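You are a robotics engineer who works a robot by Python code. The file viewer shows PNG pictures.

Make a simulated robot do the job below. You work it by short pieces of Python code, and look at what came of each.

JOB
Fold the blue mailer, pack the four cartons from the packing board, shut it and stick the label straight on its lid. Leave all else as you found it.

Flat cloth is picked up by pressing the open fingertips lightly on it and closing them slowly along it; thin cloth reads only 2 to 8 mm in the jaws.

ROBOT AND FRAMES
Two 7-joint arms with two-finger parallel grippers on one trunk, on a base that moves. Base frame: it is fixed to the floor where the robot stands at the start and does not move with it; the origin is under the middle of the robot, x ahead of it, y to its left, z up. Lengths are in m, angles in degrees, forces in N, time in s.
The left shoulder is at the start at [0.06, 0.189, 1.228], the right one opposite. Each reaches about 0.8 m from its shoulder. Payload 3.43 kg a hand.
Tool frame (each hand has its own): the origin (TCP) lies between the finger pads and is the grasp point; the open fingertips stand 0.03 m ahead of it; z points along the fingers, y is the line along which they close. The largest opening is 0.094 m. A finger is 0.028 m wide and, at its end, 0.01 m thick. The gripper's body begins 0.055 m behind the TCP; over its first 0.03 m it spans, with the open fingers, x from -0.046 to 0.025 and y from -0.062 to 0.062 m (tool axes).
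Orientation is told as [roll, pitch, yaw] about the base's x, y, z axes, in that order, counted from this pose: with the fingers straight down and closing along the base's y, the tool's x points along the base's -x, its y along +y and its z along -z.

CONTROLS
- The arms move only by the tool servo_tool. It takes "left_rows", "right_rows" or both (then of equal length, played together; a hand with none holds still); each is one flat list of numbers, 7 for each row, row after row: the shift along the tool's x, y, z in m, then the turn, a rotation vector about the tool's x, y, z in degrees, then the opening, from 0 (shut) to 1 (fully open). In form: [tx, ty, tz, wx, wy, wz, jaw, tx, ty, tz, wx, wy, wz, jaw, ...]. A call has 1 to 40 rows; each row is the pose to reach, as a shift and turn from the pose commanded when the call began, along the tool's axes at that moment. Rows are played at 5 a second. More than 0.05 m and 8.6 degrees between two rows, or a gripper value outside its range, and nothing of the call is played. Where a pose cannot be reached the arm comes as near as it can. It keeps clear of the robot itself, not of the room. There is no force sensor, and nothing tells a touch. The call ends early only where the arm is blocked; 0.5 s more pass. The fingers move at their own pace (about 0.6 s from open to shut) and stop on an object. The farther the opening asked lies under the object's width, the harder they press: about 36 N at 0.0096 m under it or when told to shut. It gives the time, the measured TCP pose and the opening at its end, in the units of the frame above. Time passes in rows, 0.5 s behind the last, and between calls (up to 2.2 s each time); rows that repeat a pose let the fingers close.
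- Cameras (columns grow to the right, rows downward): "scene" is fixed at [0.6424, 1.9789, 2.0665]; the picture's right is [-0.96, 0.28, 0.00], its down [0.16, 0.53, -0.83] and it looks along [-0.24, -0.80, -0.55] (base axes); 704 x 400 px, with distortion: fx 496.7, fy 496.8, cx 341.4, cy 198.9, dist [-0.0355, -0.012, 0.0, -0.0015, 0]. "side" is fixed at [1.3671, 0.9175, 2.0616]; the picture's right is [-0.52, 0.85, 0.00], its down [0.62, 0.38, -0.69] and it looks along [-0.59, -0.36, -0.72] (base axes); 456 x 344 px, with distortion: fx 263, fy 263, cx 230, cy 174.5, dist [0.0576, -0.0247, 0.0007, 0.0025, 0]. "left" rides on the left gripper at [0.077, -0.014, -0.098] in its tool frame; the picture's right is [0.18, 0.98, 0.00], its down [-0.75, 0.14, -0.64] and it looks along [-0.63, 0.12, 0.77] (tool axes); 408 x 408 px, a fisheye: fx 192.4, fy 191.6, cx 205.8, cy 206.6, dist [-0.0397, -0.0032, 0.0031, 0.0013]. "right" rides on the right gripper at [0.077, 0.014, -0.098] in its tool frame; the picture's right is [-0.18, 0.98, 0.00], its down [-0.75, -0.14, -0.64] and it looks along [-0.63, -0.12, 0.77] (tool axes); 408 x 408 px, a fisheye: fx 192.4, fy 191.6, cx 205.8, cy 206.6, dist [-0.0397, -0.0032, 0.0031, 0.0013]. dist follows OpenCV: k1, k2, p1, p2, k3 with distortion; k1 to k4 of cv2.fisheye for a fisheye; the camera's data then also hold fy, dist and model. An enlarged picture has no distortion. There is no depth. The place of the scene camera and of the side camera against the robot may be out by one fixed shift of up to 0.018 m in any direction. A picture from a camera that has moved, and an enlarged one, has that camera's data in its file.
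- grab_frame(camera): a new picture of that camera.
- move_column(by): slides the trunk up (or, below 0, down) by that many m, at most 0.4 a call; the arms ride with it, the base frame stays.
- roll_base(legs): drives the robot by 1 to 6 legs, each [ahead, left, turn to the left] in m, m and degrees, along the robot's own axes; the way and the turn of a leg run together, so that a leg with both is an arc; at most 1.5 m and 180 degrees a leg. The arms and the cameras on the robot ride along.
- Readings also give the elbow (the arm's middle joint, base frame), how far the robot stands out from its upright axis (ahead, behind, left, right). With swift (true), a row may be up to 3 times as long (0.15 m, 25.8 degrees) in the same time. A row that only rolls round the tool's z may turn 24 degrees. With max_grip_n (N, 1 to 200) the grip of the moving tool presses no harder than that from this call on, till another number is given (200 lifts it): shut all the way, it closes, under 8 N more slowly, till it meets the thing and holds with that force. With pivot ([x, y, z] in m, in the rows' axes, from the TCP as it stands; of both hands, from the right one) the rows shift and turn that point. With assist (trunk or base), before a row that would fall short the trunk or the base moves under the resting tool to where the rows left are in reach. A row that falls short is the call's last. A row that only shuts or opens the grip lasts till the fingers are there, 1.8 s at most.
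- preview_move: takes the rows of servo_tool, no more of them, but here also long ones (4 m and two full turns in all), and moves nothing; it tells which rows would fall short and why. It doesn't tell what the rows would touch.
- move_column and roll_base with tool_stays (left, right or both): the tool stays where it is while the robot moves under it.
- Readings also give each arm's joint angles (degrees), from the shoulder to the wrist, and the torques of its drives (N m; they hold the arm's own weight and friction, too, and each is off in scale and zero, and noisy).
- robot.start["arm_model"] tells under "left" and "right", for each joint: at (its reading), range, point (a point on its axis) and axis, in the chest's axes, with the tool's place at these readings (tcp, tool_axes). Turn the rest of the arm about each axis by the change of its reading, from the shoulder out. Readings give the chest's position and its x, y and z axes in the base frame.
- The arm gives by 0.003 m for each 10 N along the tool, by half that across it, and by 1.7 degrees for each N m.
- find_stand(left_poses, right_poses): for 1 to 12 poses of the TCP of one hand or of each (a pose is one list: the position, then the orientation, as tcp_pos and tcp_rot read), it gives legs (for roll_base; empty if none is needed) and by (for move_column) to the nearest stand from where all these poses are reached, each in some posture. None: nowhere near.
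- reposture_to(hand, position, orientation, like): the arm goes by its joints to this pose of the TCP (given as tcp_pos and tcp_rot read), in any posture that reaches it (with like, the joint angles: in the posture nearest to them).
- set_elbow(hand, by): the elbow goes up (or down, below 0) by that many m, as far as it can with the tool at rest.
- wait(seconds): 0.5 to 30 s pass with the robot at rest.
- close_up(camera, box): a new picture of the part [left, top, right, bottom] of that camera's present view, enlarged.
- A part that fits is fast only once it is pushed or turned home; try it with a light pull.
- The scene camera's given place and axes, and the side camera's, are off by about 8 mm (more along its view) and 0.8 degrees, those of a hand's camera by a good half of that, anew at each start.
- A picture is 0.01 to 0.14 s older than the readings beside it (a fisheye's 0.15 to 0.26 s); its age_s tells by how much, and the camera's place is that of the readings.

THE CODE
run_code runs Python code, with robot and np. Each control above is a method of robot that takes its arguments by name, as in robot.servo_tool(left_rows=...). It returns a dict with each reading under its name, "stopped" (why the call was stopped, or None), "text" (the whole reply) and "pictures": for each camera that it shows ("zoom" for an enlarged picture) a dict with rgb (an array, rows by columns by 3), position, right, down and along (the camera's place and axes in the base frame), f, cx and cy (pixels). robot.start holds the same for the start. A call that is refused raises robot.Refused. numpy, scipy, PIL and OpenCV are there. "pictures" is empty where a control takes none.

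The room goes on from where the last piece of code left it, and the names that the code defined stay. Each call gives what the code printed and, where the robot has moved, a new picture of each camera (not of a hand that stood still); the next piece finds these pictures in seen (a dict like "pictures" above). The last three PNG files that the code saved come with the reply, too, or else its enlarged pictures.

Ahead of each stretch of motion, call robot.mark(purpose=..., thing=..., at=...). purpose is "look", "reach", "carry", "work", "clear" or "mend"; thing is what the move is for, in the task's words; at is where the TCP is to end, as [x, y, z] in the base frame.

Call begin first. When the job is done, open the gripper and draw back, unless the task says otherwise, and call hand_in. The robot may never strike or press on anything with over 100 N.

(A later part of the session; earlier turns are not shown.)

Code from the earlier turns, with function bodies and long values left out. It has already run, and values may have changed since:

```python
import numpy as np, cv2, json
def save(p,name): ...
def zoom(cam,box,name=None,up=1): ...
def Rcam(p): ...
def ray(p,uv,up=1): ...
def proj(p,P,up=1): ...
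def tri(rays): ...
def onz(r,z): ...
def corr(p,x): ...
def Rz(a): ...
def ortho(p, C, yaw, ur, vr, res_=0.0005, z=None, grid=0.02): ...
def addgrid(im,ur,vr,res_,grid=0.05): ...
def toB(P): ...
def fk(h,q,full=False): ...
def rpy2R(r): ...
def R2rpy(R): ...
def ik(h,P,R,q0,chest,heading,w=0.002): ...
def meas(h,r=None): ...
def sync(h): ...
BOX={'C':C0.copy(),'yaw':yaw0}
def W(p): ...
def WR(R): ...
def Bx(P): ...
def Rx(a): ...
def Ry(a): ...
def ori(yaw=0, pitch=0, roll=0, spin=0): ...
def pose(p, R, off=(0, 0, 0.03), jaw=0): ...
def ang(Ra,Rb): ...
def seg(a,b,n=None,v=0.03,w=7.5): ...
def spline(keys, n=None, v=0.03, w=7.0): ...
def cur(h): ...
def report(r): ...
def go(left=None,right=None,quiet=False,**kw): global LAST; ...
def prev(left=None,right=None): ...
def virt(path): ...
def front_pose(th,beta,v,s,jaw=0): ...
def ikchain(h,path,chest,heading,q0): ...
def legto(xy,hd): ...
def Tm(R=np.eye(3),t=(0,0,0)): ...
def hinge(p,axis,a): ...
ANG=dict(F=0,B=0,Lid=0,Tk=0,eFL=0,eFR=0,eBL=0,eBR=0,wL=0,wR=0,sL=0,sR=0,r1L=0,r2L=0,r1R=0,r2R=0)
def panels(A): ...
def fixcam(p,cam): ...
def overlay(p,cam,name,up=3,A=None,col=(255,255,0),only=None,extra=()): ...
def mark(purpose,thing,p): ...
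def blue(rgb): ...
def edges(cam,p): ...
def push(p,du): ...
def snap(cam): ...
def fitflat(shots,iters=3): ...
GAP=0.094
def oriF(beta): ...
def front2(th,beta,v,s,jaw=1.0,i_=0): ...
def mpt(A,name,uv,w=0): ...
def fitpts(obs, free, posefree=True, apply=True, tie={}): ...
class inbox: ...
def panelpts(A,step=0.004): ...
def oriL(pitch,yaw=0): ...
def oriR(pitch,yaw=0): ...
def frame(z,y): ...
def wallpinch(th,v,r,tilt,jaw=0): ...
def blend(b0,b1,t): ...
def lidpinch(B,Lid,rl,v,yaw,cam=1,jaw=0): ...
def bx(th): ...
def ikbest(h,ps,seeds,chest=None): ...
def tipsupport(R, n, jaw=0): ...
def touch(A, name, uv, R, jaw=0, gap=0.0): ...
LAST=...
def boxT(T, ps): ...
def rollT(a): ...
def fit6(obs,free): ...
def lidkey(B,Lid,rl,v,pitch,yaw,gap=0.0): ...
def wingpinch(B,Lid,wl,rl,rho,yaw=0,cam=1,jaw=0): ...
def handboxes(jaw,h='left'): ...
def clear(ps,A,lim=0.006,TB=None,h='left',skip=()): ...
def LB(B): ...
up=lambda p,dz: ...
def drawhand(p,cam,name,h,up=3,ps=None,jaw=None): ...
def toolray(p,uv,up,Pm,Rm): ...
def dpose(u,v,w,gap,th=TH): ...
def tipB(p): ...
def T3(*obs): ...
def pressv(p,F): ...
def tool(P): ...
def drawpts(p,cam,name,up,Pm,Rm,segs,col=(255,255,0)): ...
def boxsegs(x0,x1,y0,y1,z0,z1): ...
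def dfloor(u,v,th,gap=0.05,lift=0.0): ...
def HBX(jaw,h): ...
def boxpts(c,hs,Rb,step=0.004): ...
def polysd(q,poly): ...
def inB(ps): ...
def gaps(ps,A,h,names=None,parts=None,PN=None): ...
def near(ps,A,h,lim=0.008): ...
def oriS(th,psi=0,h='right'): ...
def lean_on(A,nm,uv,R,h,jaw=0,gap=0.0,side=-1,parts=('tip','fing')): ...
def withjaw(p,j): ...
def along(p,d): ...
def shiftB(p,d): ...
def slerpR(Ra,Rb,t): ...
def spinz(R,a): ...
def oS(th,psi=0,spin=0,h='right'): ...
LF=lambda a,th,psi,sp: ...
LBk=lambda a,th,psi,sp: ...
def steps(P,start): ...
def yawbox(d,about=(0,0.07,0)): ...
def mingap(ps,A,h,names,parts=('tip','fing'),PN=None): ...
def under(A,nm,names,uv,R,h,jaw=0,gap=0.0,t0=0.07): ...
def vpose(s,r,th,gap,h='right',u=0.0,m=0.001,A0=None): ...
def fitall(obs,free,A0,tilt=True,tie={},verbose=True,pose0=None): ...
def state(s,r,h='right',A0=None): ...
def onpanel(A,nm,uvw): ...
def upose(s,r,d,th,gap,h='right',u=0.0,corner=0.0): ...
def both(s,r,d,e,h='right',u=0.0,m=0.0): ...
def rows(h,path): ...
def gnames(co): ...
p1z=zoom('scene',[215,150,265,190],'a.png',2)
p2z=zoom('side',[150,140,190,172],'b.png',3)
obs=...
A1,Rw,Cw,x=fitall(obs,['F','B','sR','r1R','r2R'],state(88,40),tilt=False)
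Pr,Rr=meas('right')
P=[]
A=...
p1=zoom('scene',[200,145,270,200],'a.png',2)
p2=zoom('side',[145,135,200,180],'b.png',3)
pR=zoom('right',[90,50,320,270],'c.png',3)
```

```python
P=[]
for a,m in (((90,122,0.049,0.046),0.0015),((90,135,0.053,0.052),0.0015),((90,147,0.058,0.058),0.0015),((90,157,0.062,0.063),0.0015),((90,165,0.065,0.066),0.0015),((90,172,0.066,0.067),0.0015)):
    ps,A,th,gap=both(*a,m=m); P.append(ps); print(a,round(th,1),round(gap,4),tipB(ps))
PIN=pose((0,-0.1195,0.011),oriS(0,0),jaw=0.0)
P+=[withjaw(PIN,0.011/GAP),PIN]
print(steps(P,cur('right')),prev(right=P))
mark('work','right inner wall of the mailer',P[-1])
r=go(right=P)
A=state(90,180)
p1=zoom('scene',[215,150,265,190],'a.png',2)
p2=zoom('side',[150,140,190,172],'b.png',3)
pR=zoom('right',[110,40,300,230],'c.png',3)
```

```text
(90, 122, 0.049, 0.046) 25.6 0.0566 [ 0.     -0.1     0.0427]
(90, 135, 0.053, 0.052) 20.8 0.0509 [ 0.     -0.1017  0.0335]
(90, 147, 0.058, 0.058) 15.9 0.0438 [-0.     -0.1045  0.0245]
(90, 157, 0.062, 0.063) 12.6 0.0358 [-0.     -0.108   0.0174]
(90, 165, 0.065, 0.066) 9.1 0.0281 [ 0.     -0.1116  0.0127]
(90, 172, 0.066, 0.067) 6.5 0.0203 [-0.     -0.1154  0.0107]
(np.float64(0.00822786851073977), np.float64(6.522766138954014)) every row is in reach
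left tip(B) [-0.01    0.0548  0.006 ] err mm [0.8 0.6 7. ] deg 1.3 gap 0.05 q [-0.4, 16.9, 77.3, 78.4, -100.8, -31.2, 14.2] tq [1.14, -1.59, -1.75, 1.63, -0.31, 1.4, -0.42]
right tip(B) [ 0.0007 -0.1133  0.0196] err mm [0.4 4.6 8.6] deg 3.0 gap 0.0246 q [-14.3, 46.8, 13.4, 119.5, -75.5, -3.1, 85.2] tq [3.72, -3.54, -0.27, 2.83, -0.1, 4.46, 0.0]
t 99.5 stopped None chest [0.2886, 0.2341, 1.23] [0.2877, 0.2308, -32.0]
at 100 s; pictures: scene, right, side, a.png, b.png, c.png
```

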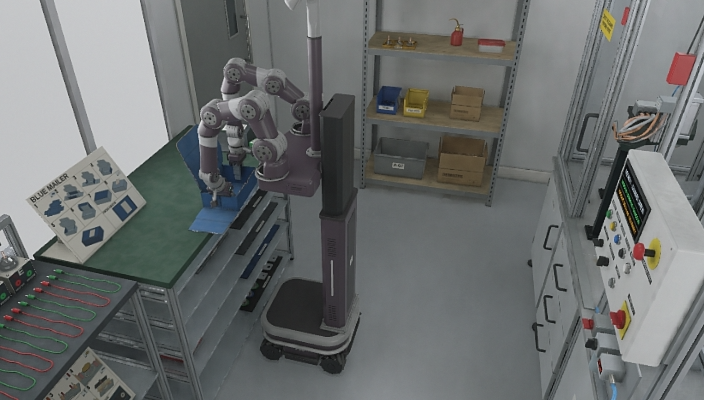

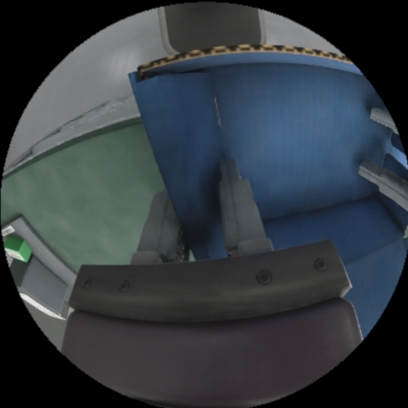

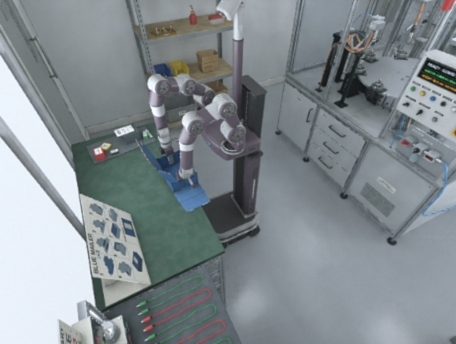

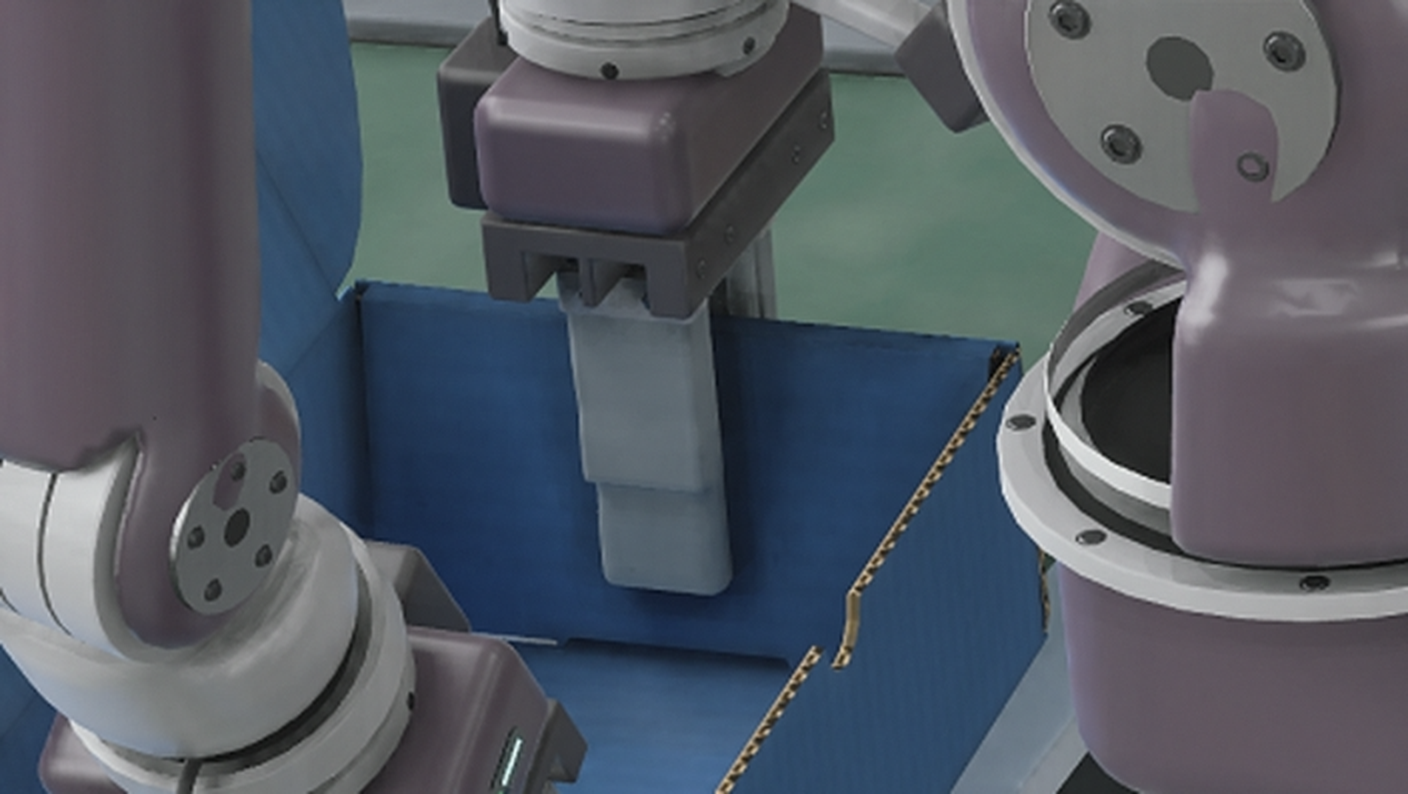

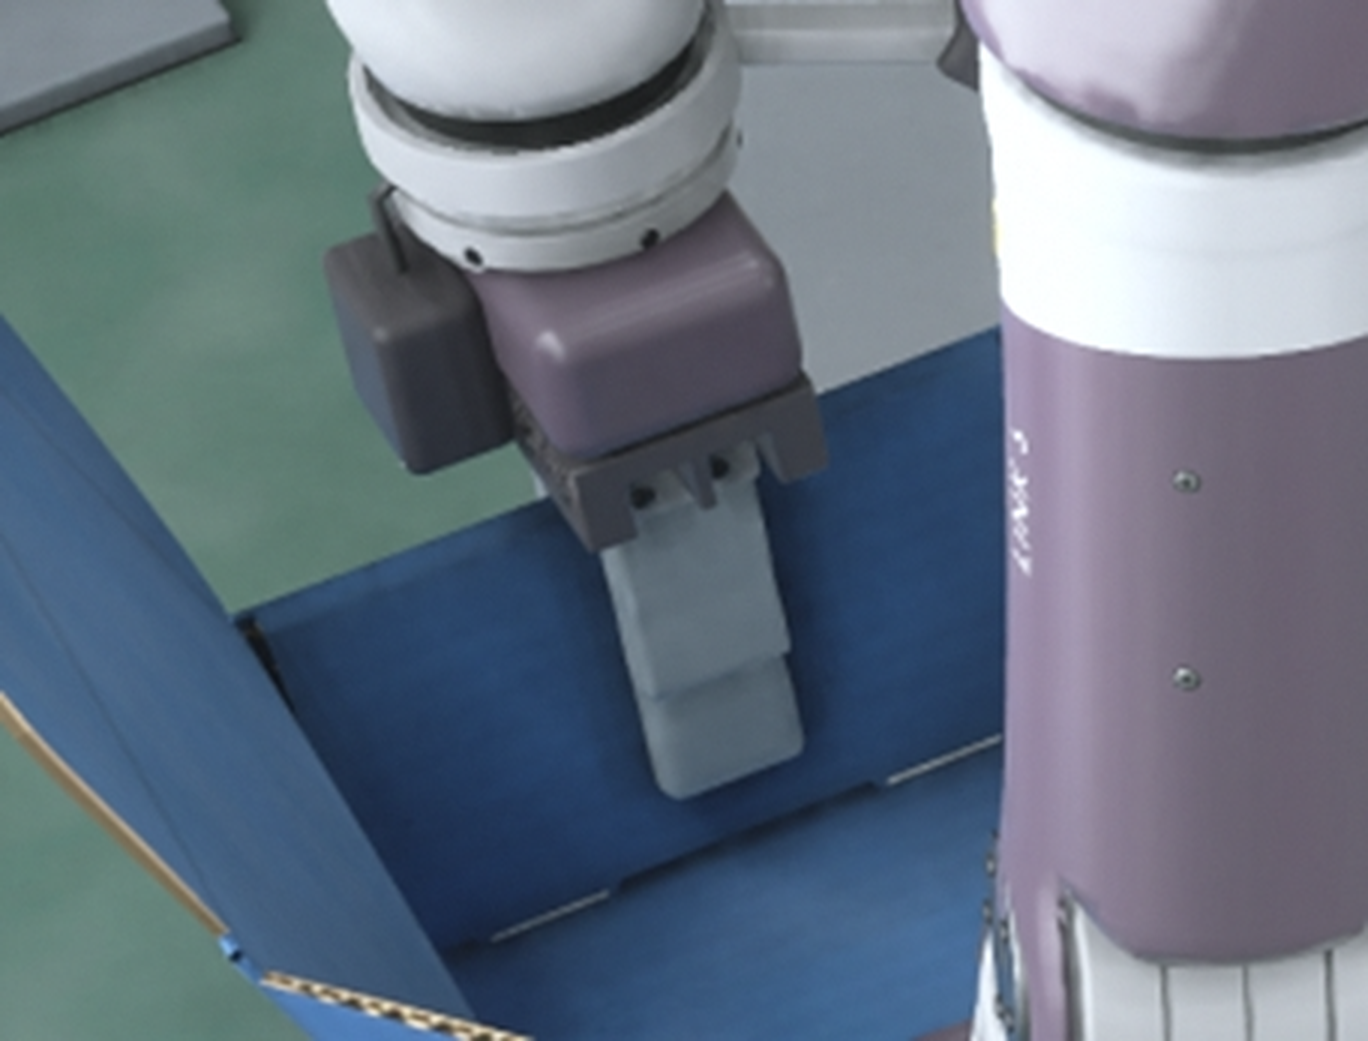

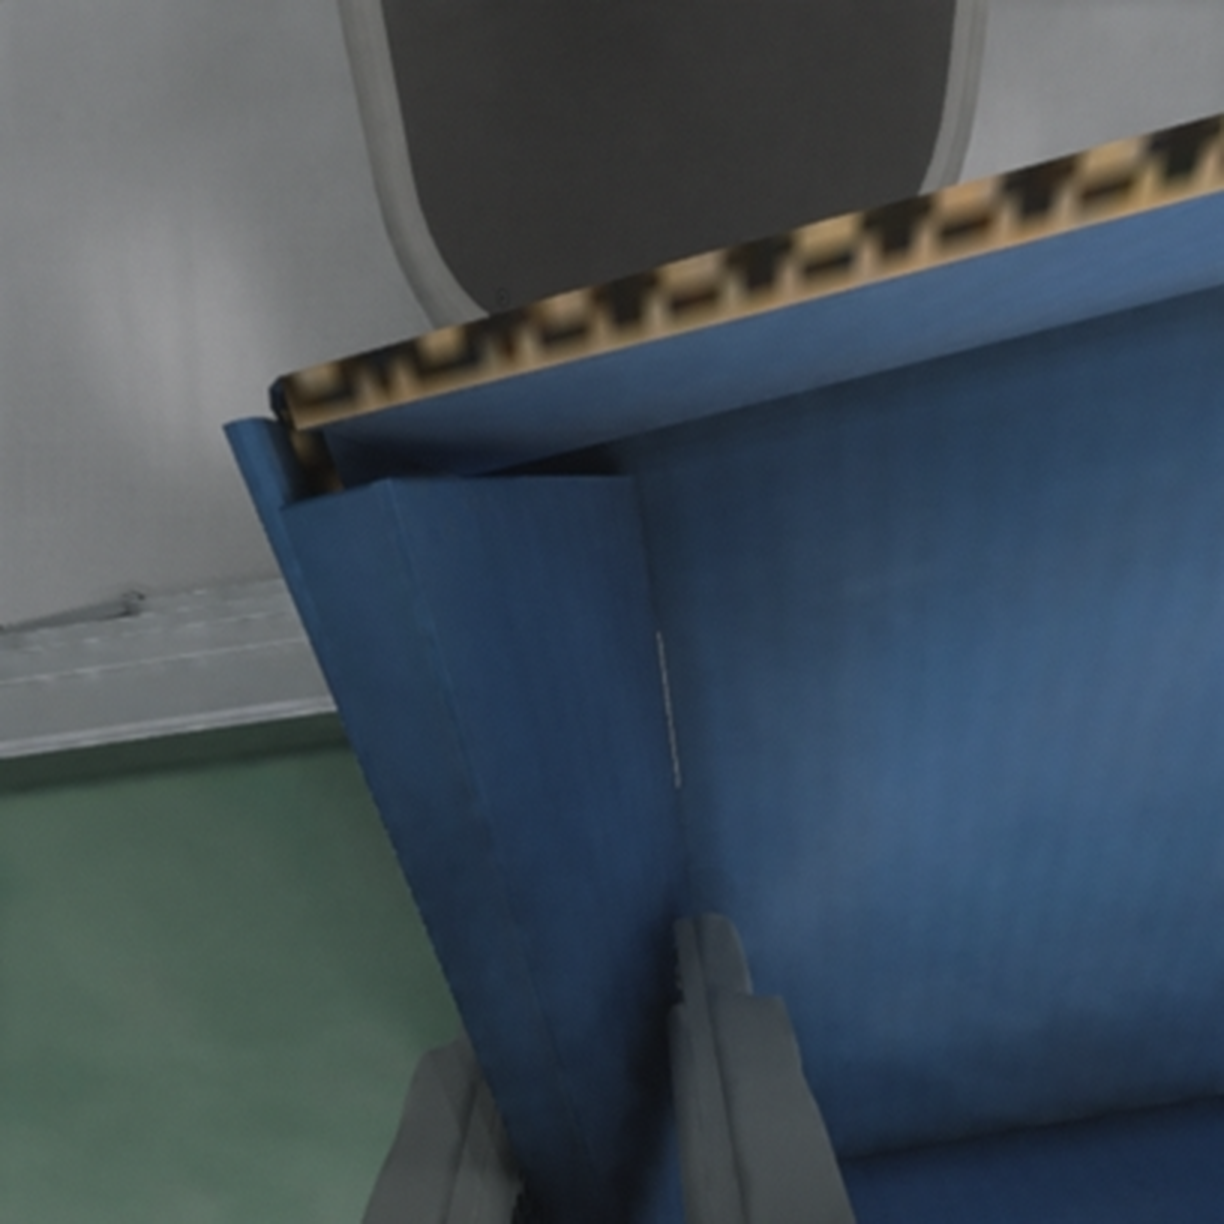

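```python
print(LAST['text'][:200])
def pin(q,w,gap,th=0,h='right',u=0.0):
    return pose((u,(-1 if h=='right' else 1)*q,w),oriS(th,0,h),jaw=gap/GAP)
P=[pin(0.1130,0.018,0.030,1.0),pin(0.1120,0.009,0.031,0.5),pin(0.1185,0.0095,0.025,-1),pin(0.1245,0.011,0.019,-3),pin(0.1270,0.012,0.013,-3),pin(0.1270,0.0065,0.013,-3)]
mark('mend','tabs of the right inner wall',P[-1])
r=go(right=P)
print(r['text'][:300] if isinstance(r,dict) else LAST['text'][:300])
p1=zoom('scene',[215,150,265,190],'a.png',2)
p2=zoom('side',[150,140,190,172],'b.png',3)
pR=zoom('right',[110,40,300,230],'c.png',3)
```

```text
time: 99.5
left_tcp_pos: [0.6149, 0.1274, 0.8956]
left_tcp_rot: [0.2, -30.7, -121.2]
left_finger_gap: 0.05
left_joint angles: [-0.4, 16.9, 77.3, 78.4, -100.8, -31.2, 14.2]
left_joint torques: [1.14, -
left tip(B) [-0.0101  0.0548  0.006 ] err mm [0.7 0.6 7. ] deg 1.3 gap 0.05 q [-0.4, 16.9, 77.3, 78.4, -100.9, -31.2, 14.2] tq [0.93, -2.15, -1.46, 1.53, -0.08, 1.44, -0.38]
right tip(B) [ 0.0023 -0.1232  0.0127] err mm [2.  3.4 6.2] deg 0.9 gap 0.0161 q [-16.5, 46.2, 17.1, 116.1, -74.7, 2.2, 86.6] tq [3.69, -6.39, -2.45, 1.45, -0.05, 2.72, -0.04]
t 101.3 stopped None chest [0.2886, 0.2341, 1.23] [0.2877, 0.2308, -32.0]
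time: 101.3
left_tcp_pos: [0.6148, 0.1274, 0.8956]
left_tcp_rot: [0.2, -30.7, -121.2]
left_finger_gap: 0.05
left_joint angles: [-0.4, 16.9, 77.3, 78.4, -100.9, -31.2, 14.2]
left_joint torques: [0.93, -2.15, -1.46, 1.53, -0.08, 1.44, -0.38]
left_elbow: [0.608, 0.2516, 1.3363]
right_tcp_pos: [0.5367,
at 101 s; pictures: scene, right, side, a.png, b.png, c.png
```

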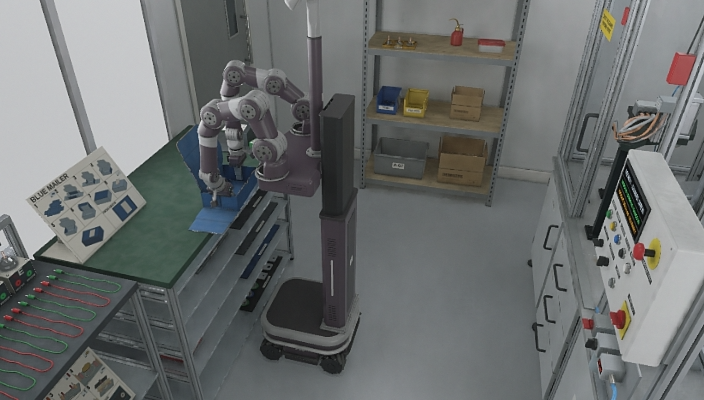

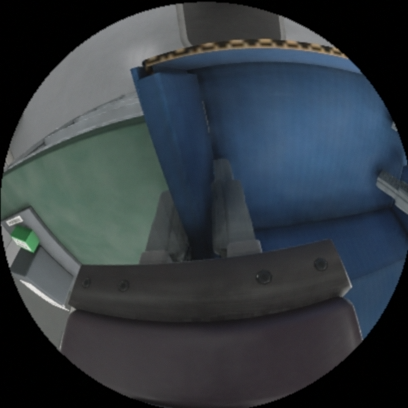

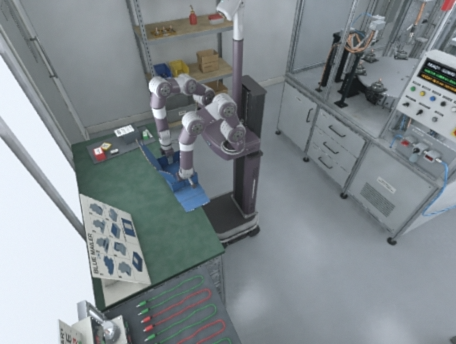

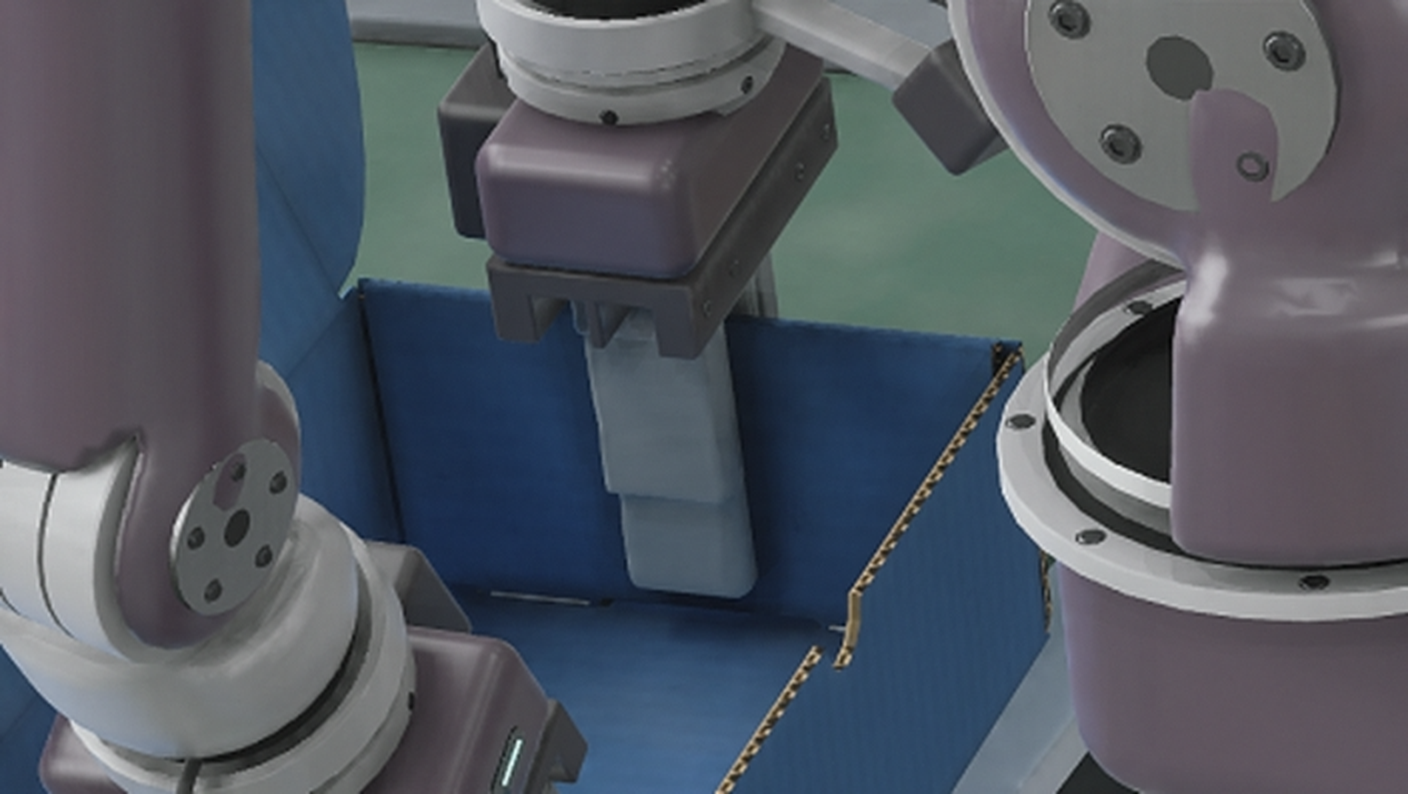

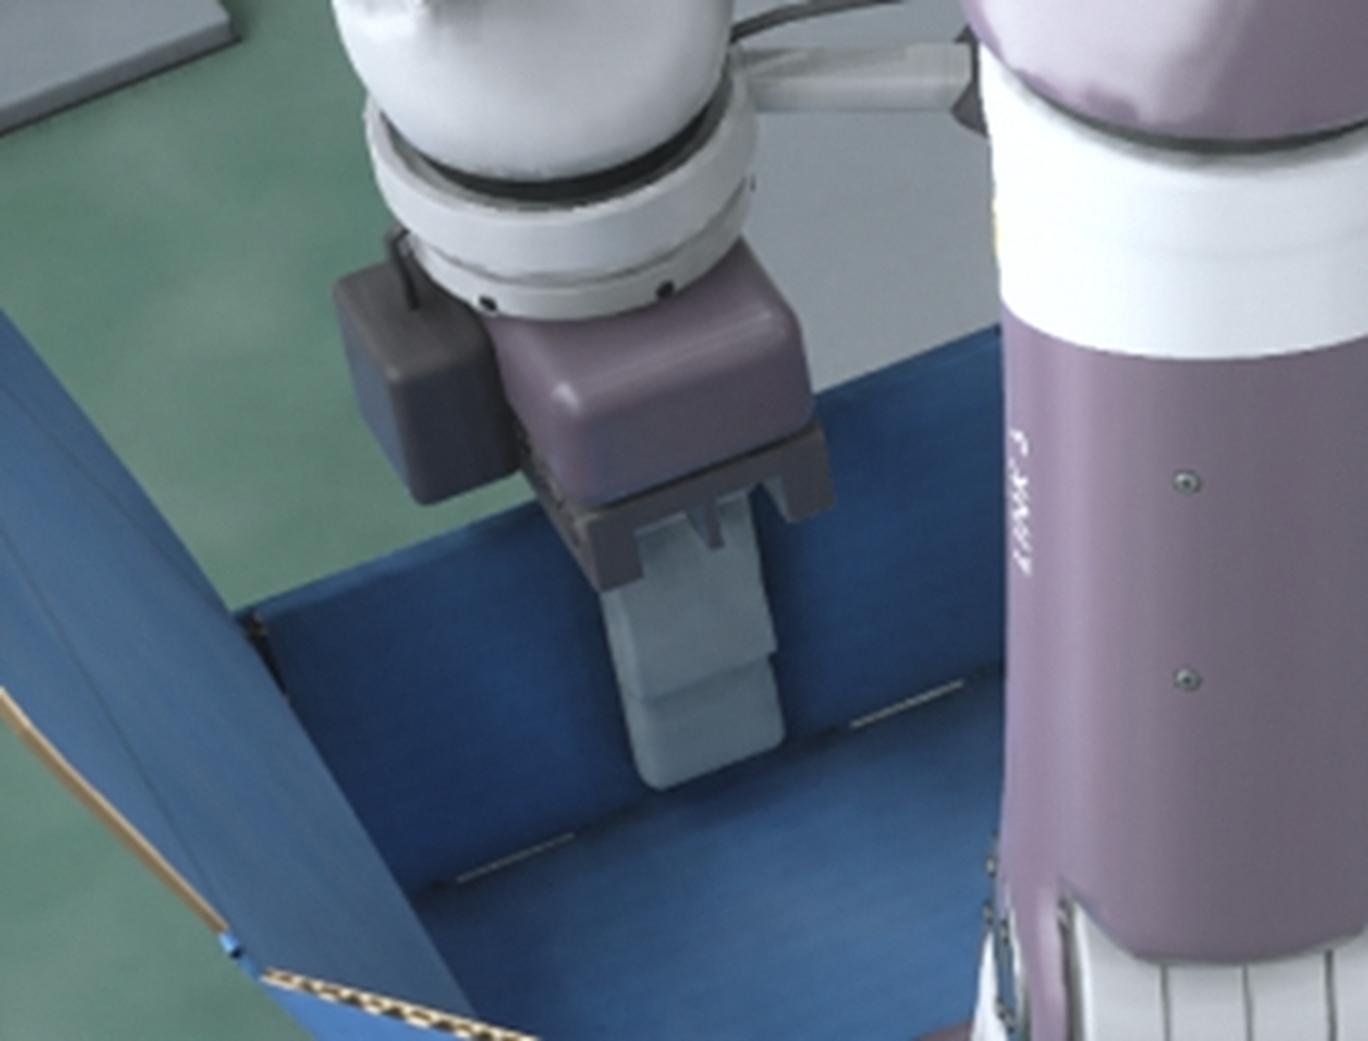

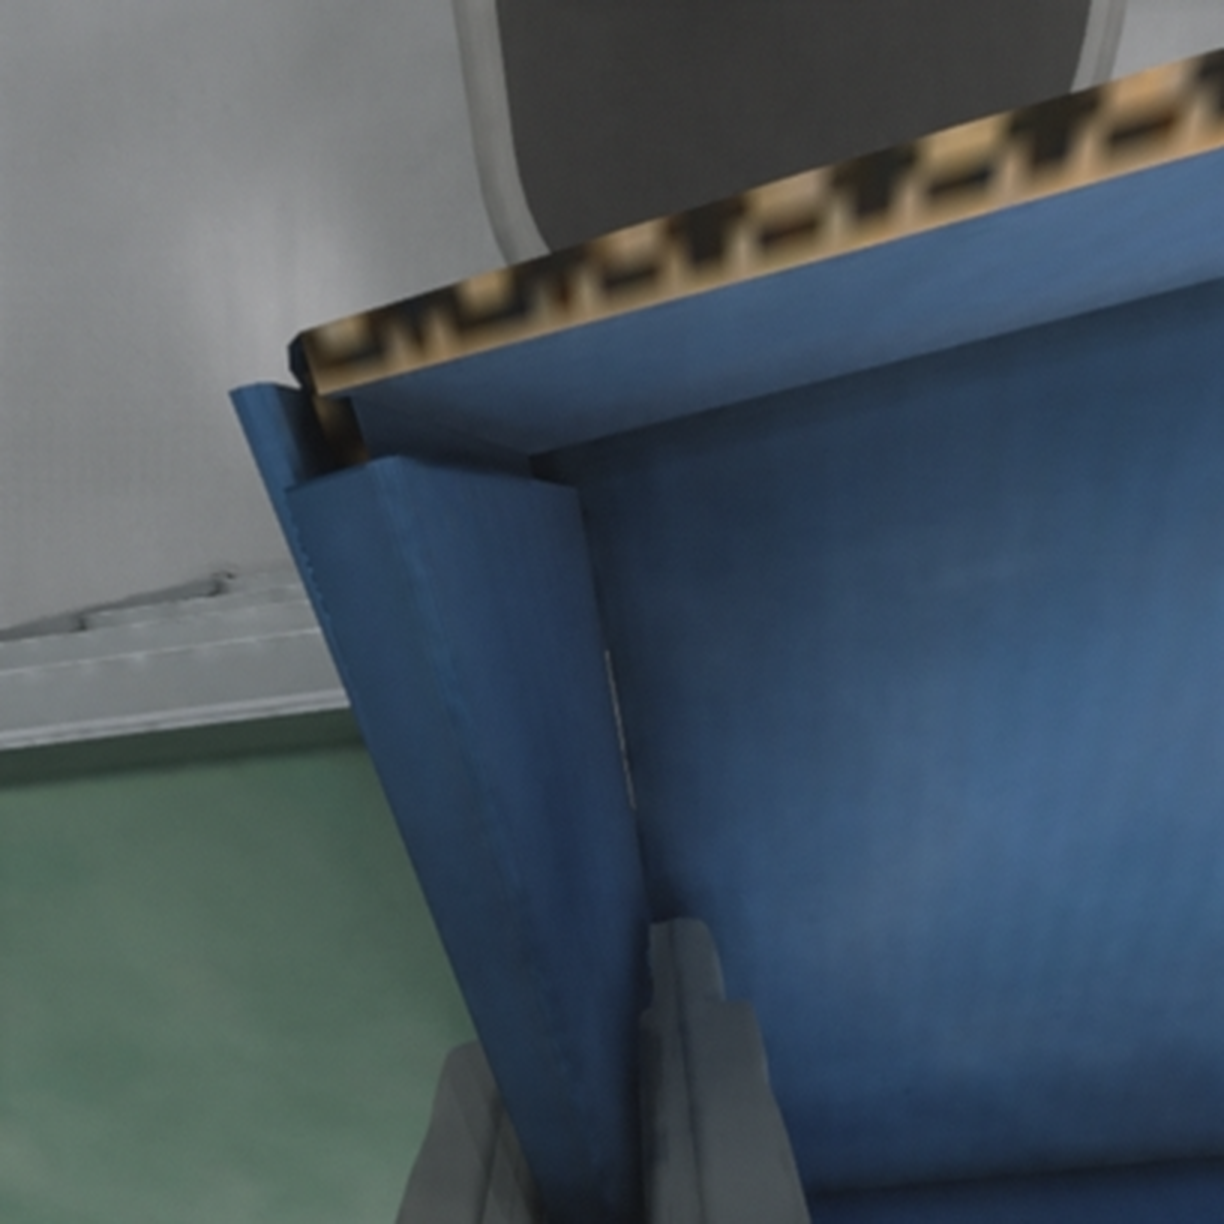

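```python
print(LAST['text'])
p1=zoom('scene',[224,170,250,186],'a.png',2)
p2=zoom('side',[159,158,183,170],'b.png',3)
pR=zoom('right',[180,90,250,160],'c.png',2)
```

```text
time: 101.3
left_tcp_pos: [0.6148, 0.1274, 0.8956]
left_tcp_rot: [0.2, -30.7, -121.2]
left_finger_gap: 0.05
left_joint angles: [-0.4, 16.9, 77.3, 78.4, -100.9, -31.2, 14.2]
left_joint torques: [0.93, -2.15, -1.46, 1.53, -0.08, 1.44, -0.38]
left_elbow: [0.608, 0.2516, 1.3363]
right_tcp_pos: [0.5367, -0.0485, 0.9065]
right_tcp_rot: [-2.2, -0.5, -27.3]
right_finger_gap: 0.0161
right_joint angles: [-16.5, 46.2, 17.1, 116.1, -74.7, 2.2, 86.6]
right_joint torques: [3.69, -6.39, -2.45, 1.45, -0.05, 2.72, -0.04]
right_elbow: [0.5011, -0.0309, 1.3803]
right joints allow a turn about the tool's z of: [150.0, -300.0]
trunk travel left (down, up): [-0.8, 0.19]
robot x, y, heading: [0.2877, 0.2308, -32.0]
stands out: [0.413, 0.265, 0.258, 0.268]
chest position: [0.2886, 0.2341, 1.23]
chest axes: [[0.8484, -0.5294, 0.0011], [0.5294, 0.8483, -0.0016], [0.0, 0.0019, 1.0]]
at 101 s; pictures: a.png, b.png, c.png
```

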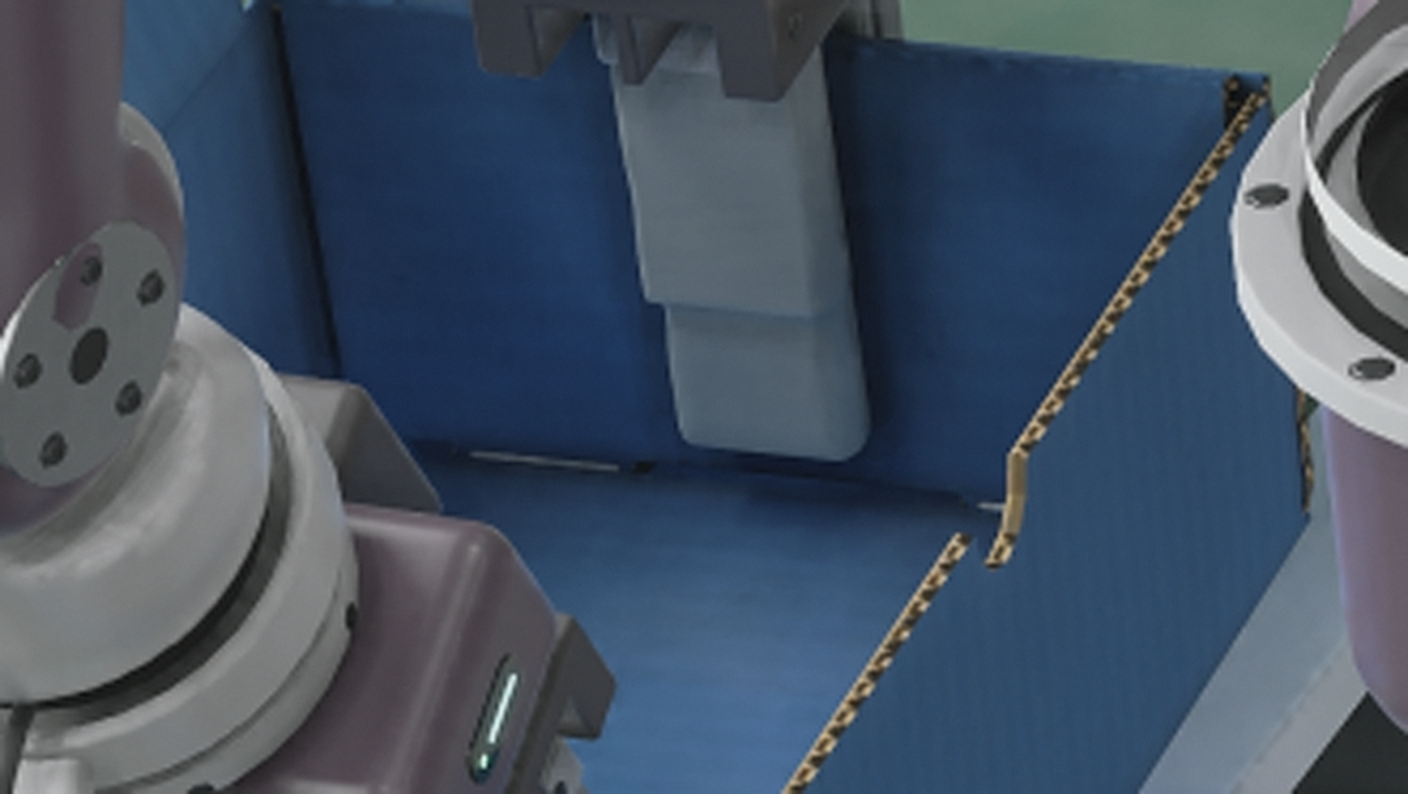

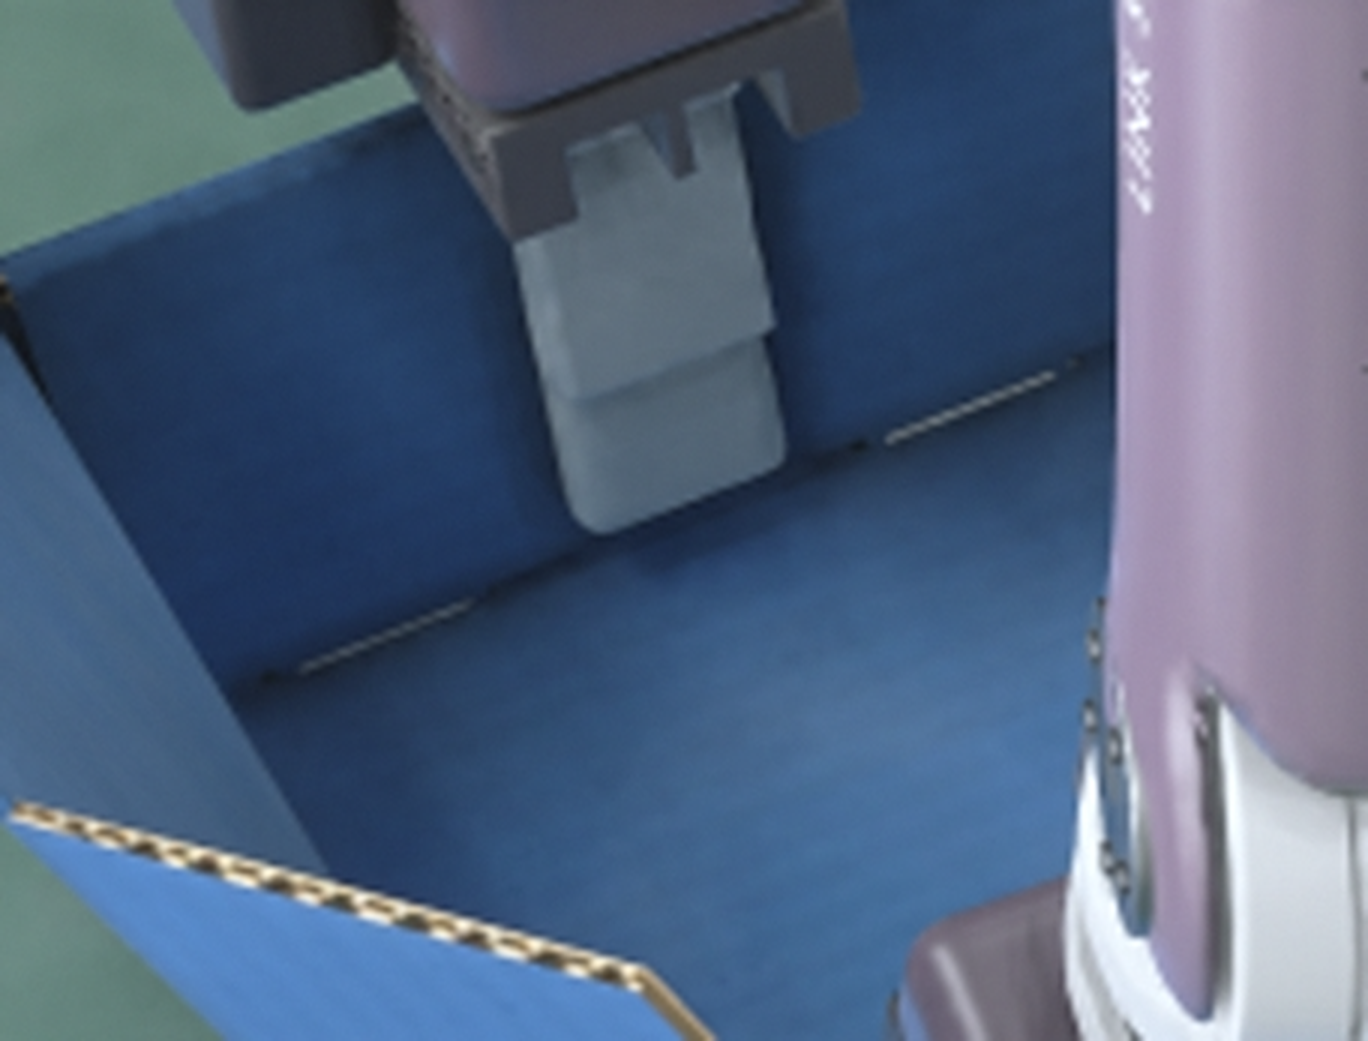

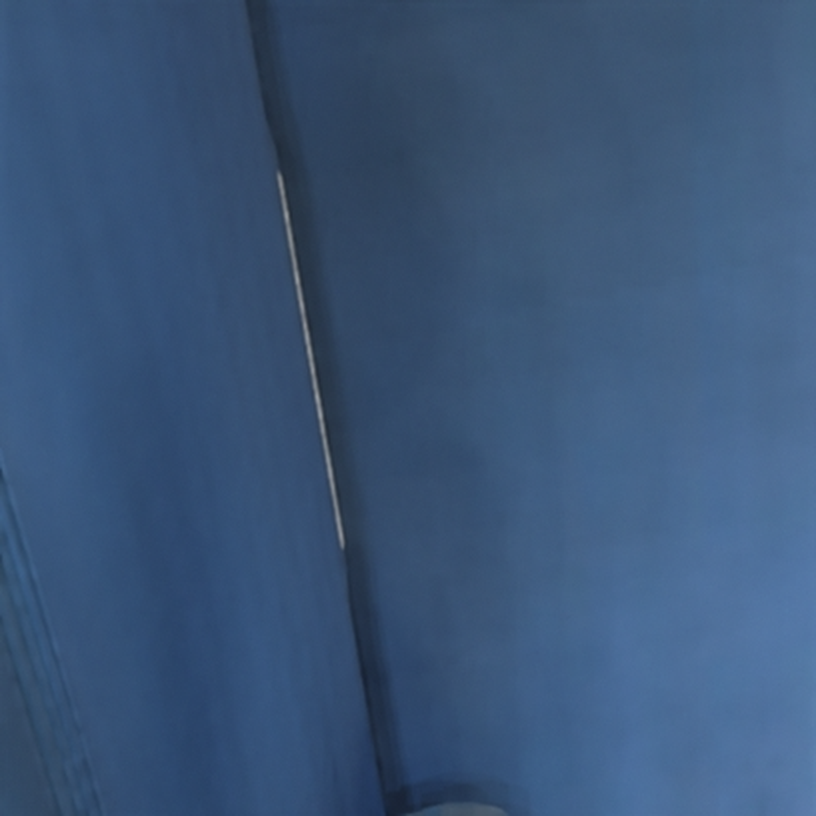

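```python
P=[pin(0.1235,0.0075,0.006,-2),pin(0.1215,0.0065,0.0,-1),pin(0.1215,0.003,0.0,-1.5)]
mark('work','tabs of the right inner wall',P[-1])
r=go(right=P)
print(LAST['text'][-400:])
p1=zoom('scene',[224,170,250,186],'a.png',2)
p2=zoom('side',[159,158,183,170],'b.png',3)
pR=zoom('right',[110,40,300,230],'c.png',3)
```

```text
left tip(B) [-0.0102  0.0545  0.006 ] err mm [0.6 0.3 7. ] deg 1.3 gap 0.05 q [0.0, 17.1, 77.2, 78.3, -101.1, -31.4, 14.1] tq [-1.12, -2.41, -1.86, 1.62, -0.08, 0.36, -0.24]
right tip(B) [ 0.0001 -0.1223  0.0119] err mm [-0.1 -1.2  8.9] deg 0.9 gap 0.0129 q [-15.9, 47.0, 16.0, 116.6, -74.4, 0.7, 85.7] tq [-1.13, -5.47, -2.03, -1.03, -0.06, -0.51, 0.01]
t 102.2 stopped None chest [0.2865, 0.2334, 1.23] [0.2876, 0.2306, -32.0]
5.47, -2.03, -1.03, -0.06, -0.51, 0.01]
right_elbow: [0.5024, -0.0333, 1.3802]
right joints allow a turn about the tool's z of: [150.0, -330.0]
trunk travel left (down, up): [-0.8, 0.19]
robot x, y, heading: [0.2876, 0.2306, -32.0]
stands out: [0.414, 0.265, 0.258, 0.27]
chest position: [0.2865, 0.2334, 1.23]
chest axes: [[0.8482, -0.5297, 0.0016], [0.5297, 0.8482, -0.0001], [-0.0013, 0.001, 1.0]]
at 102 s; pictures: scene, right, side, a.png, b.png, c.png
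```

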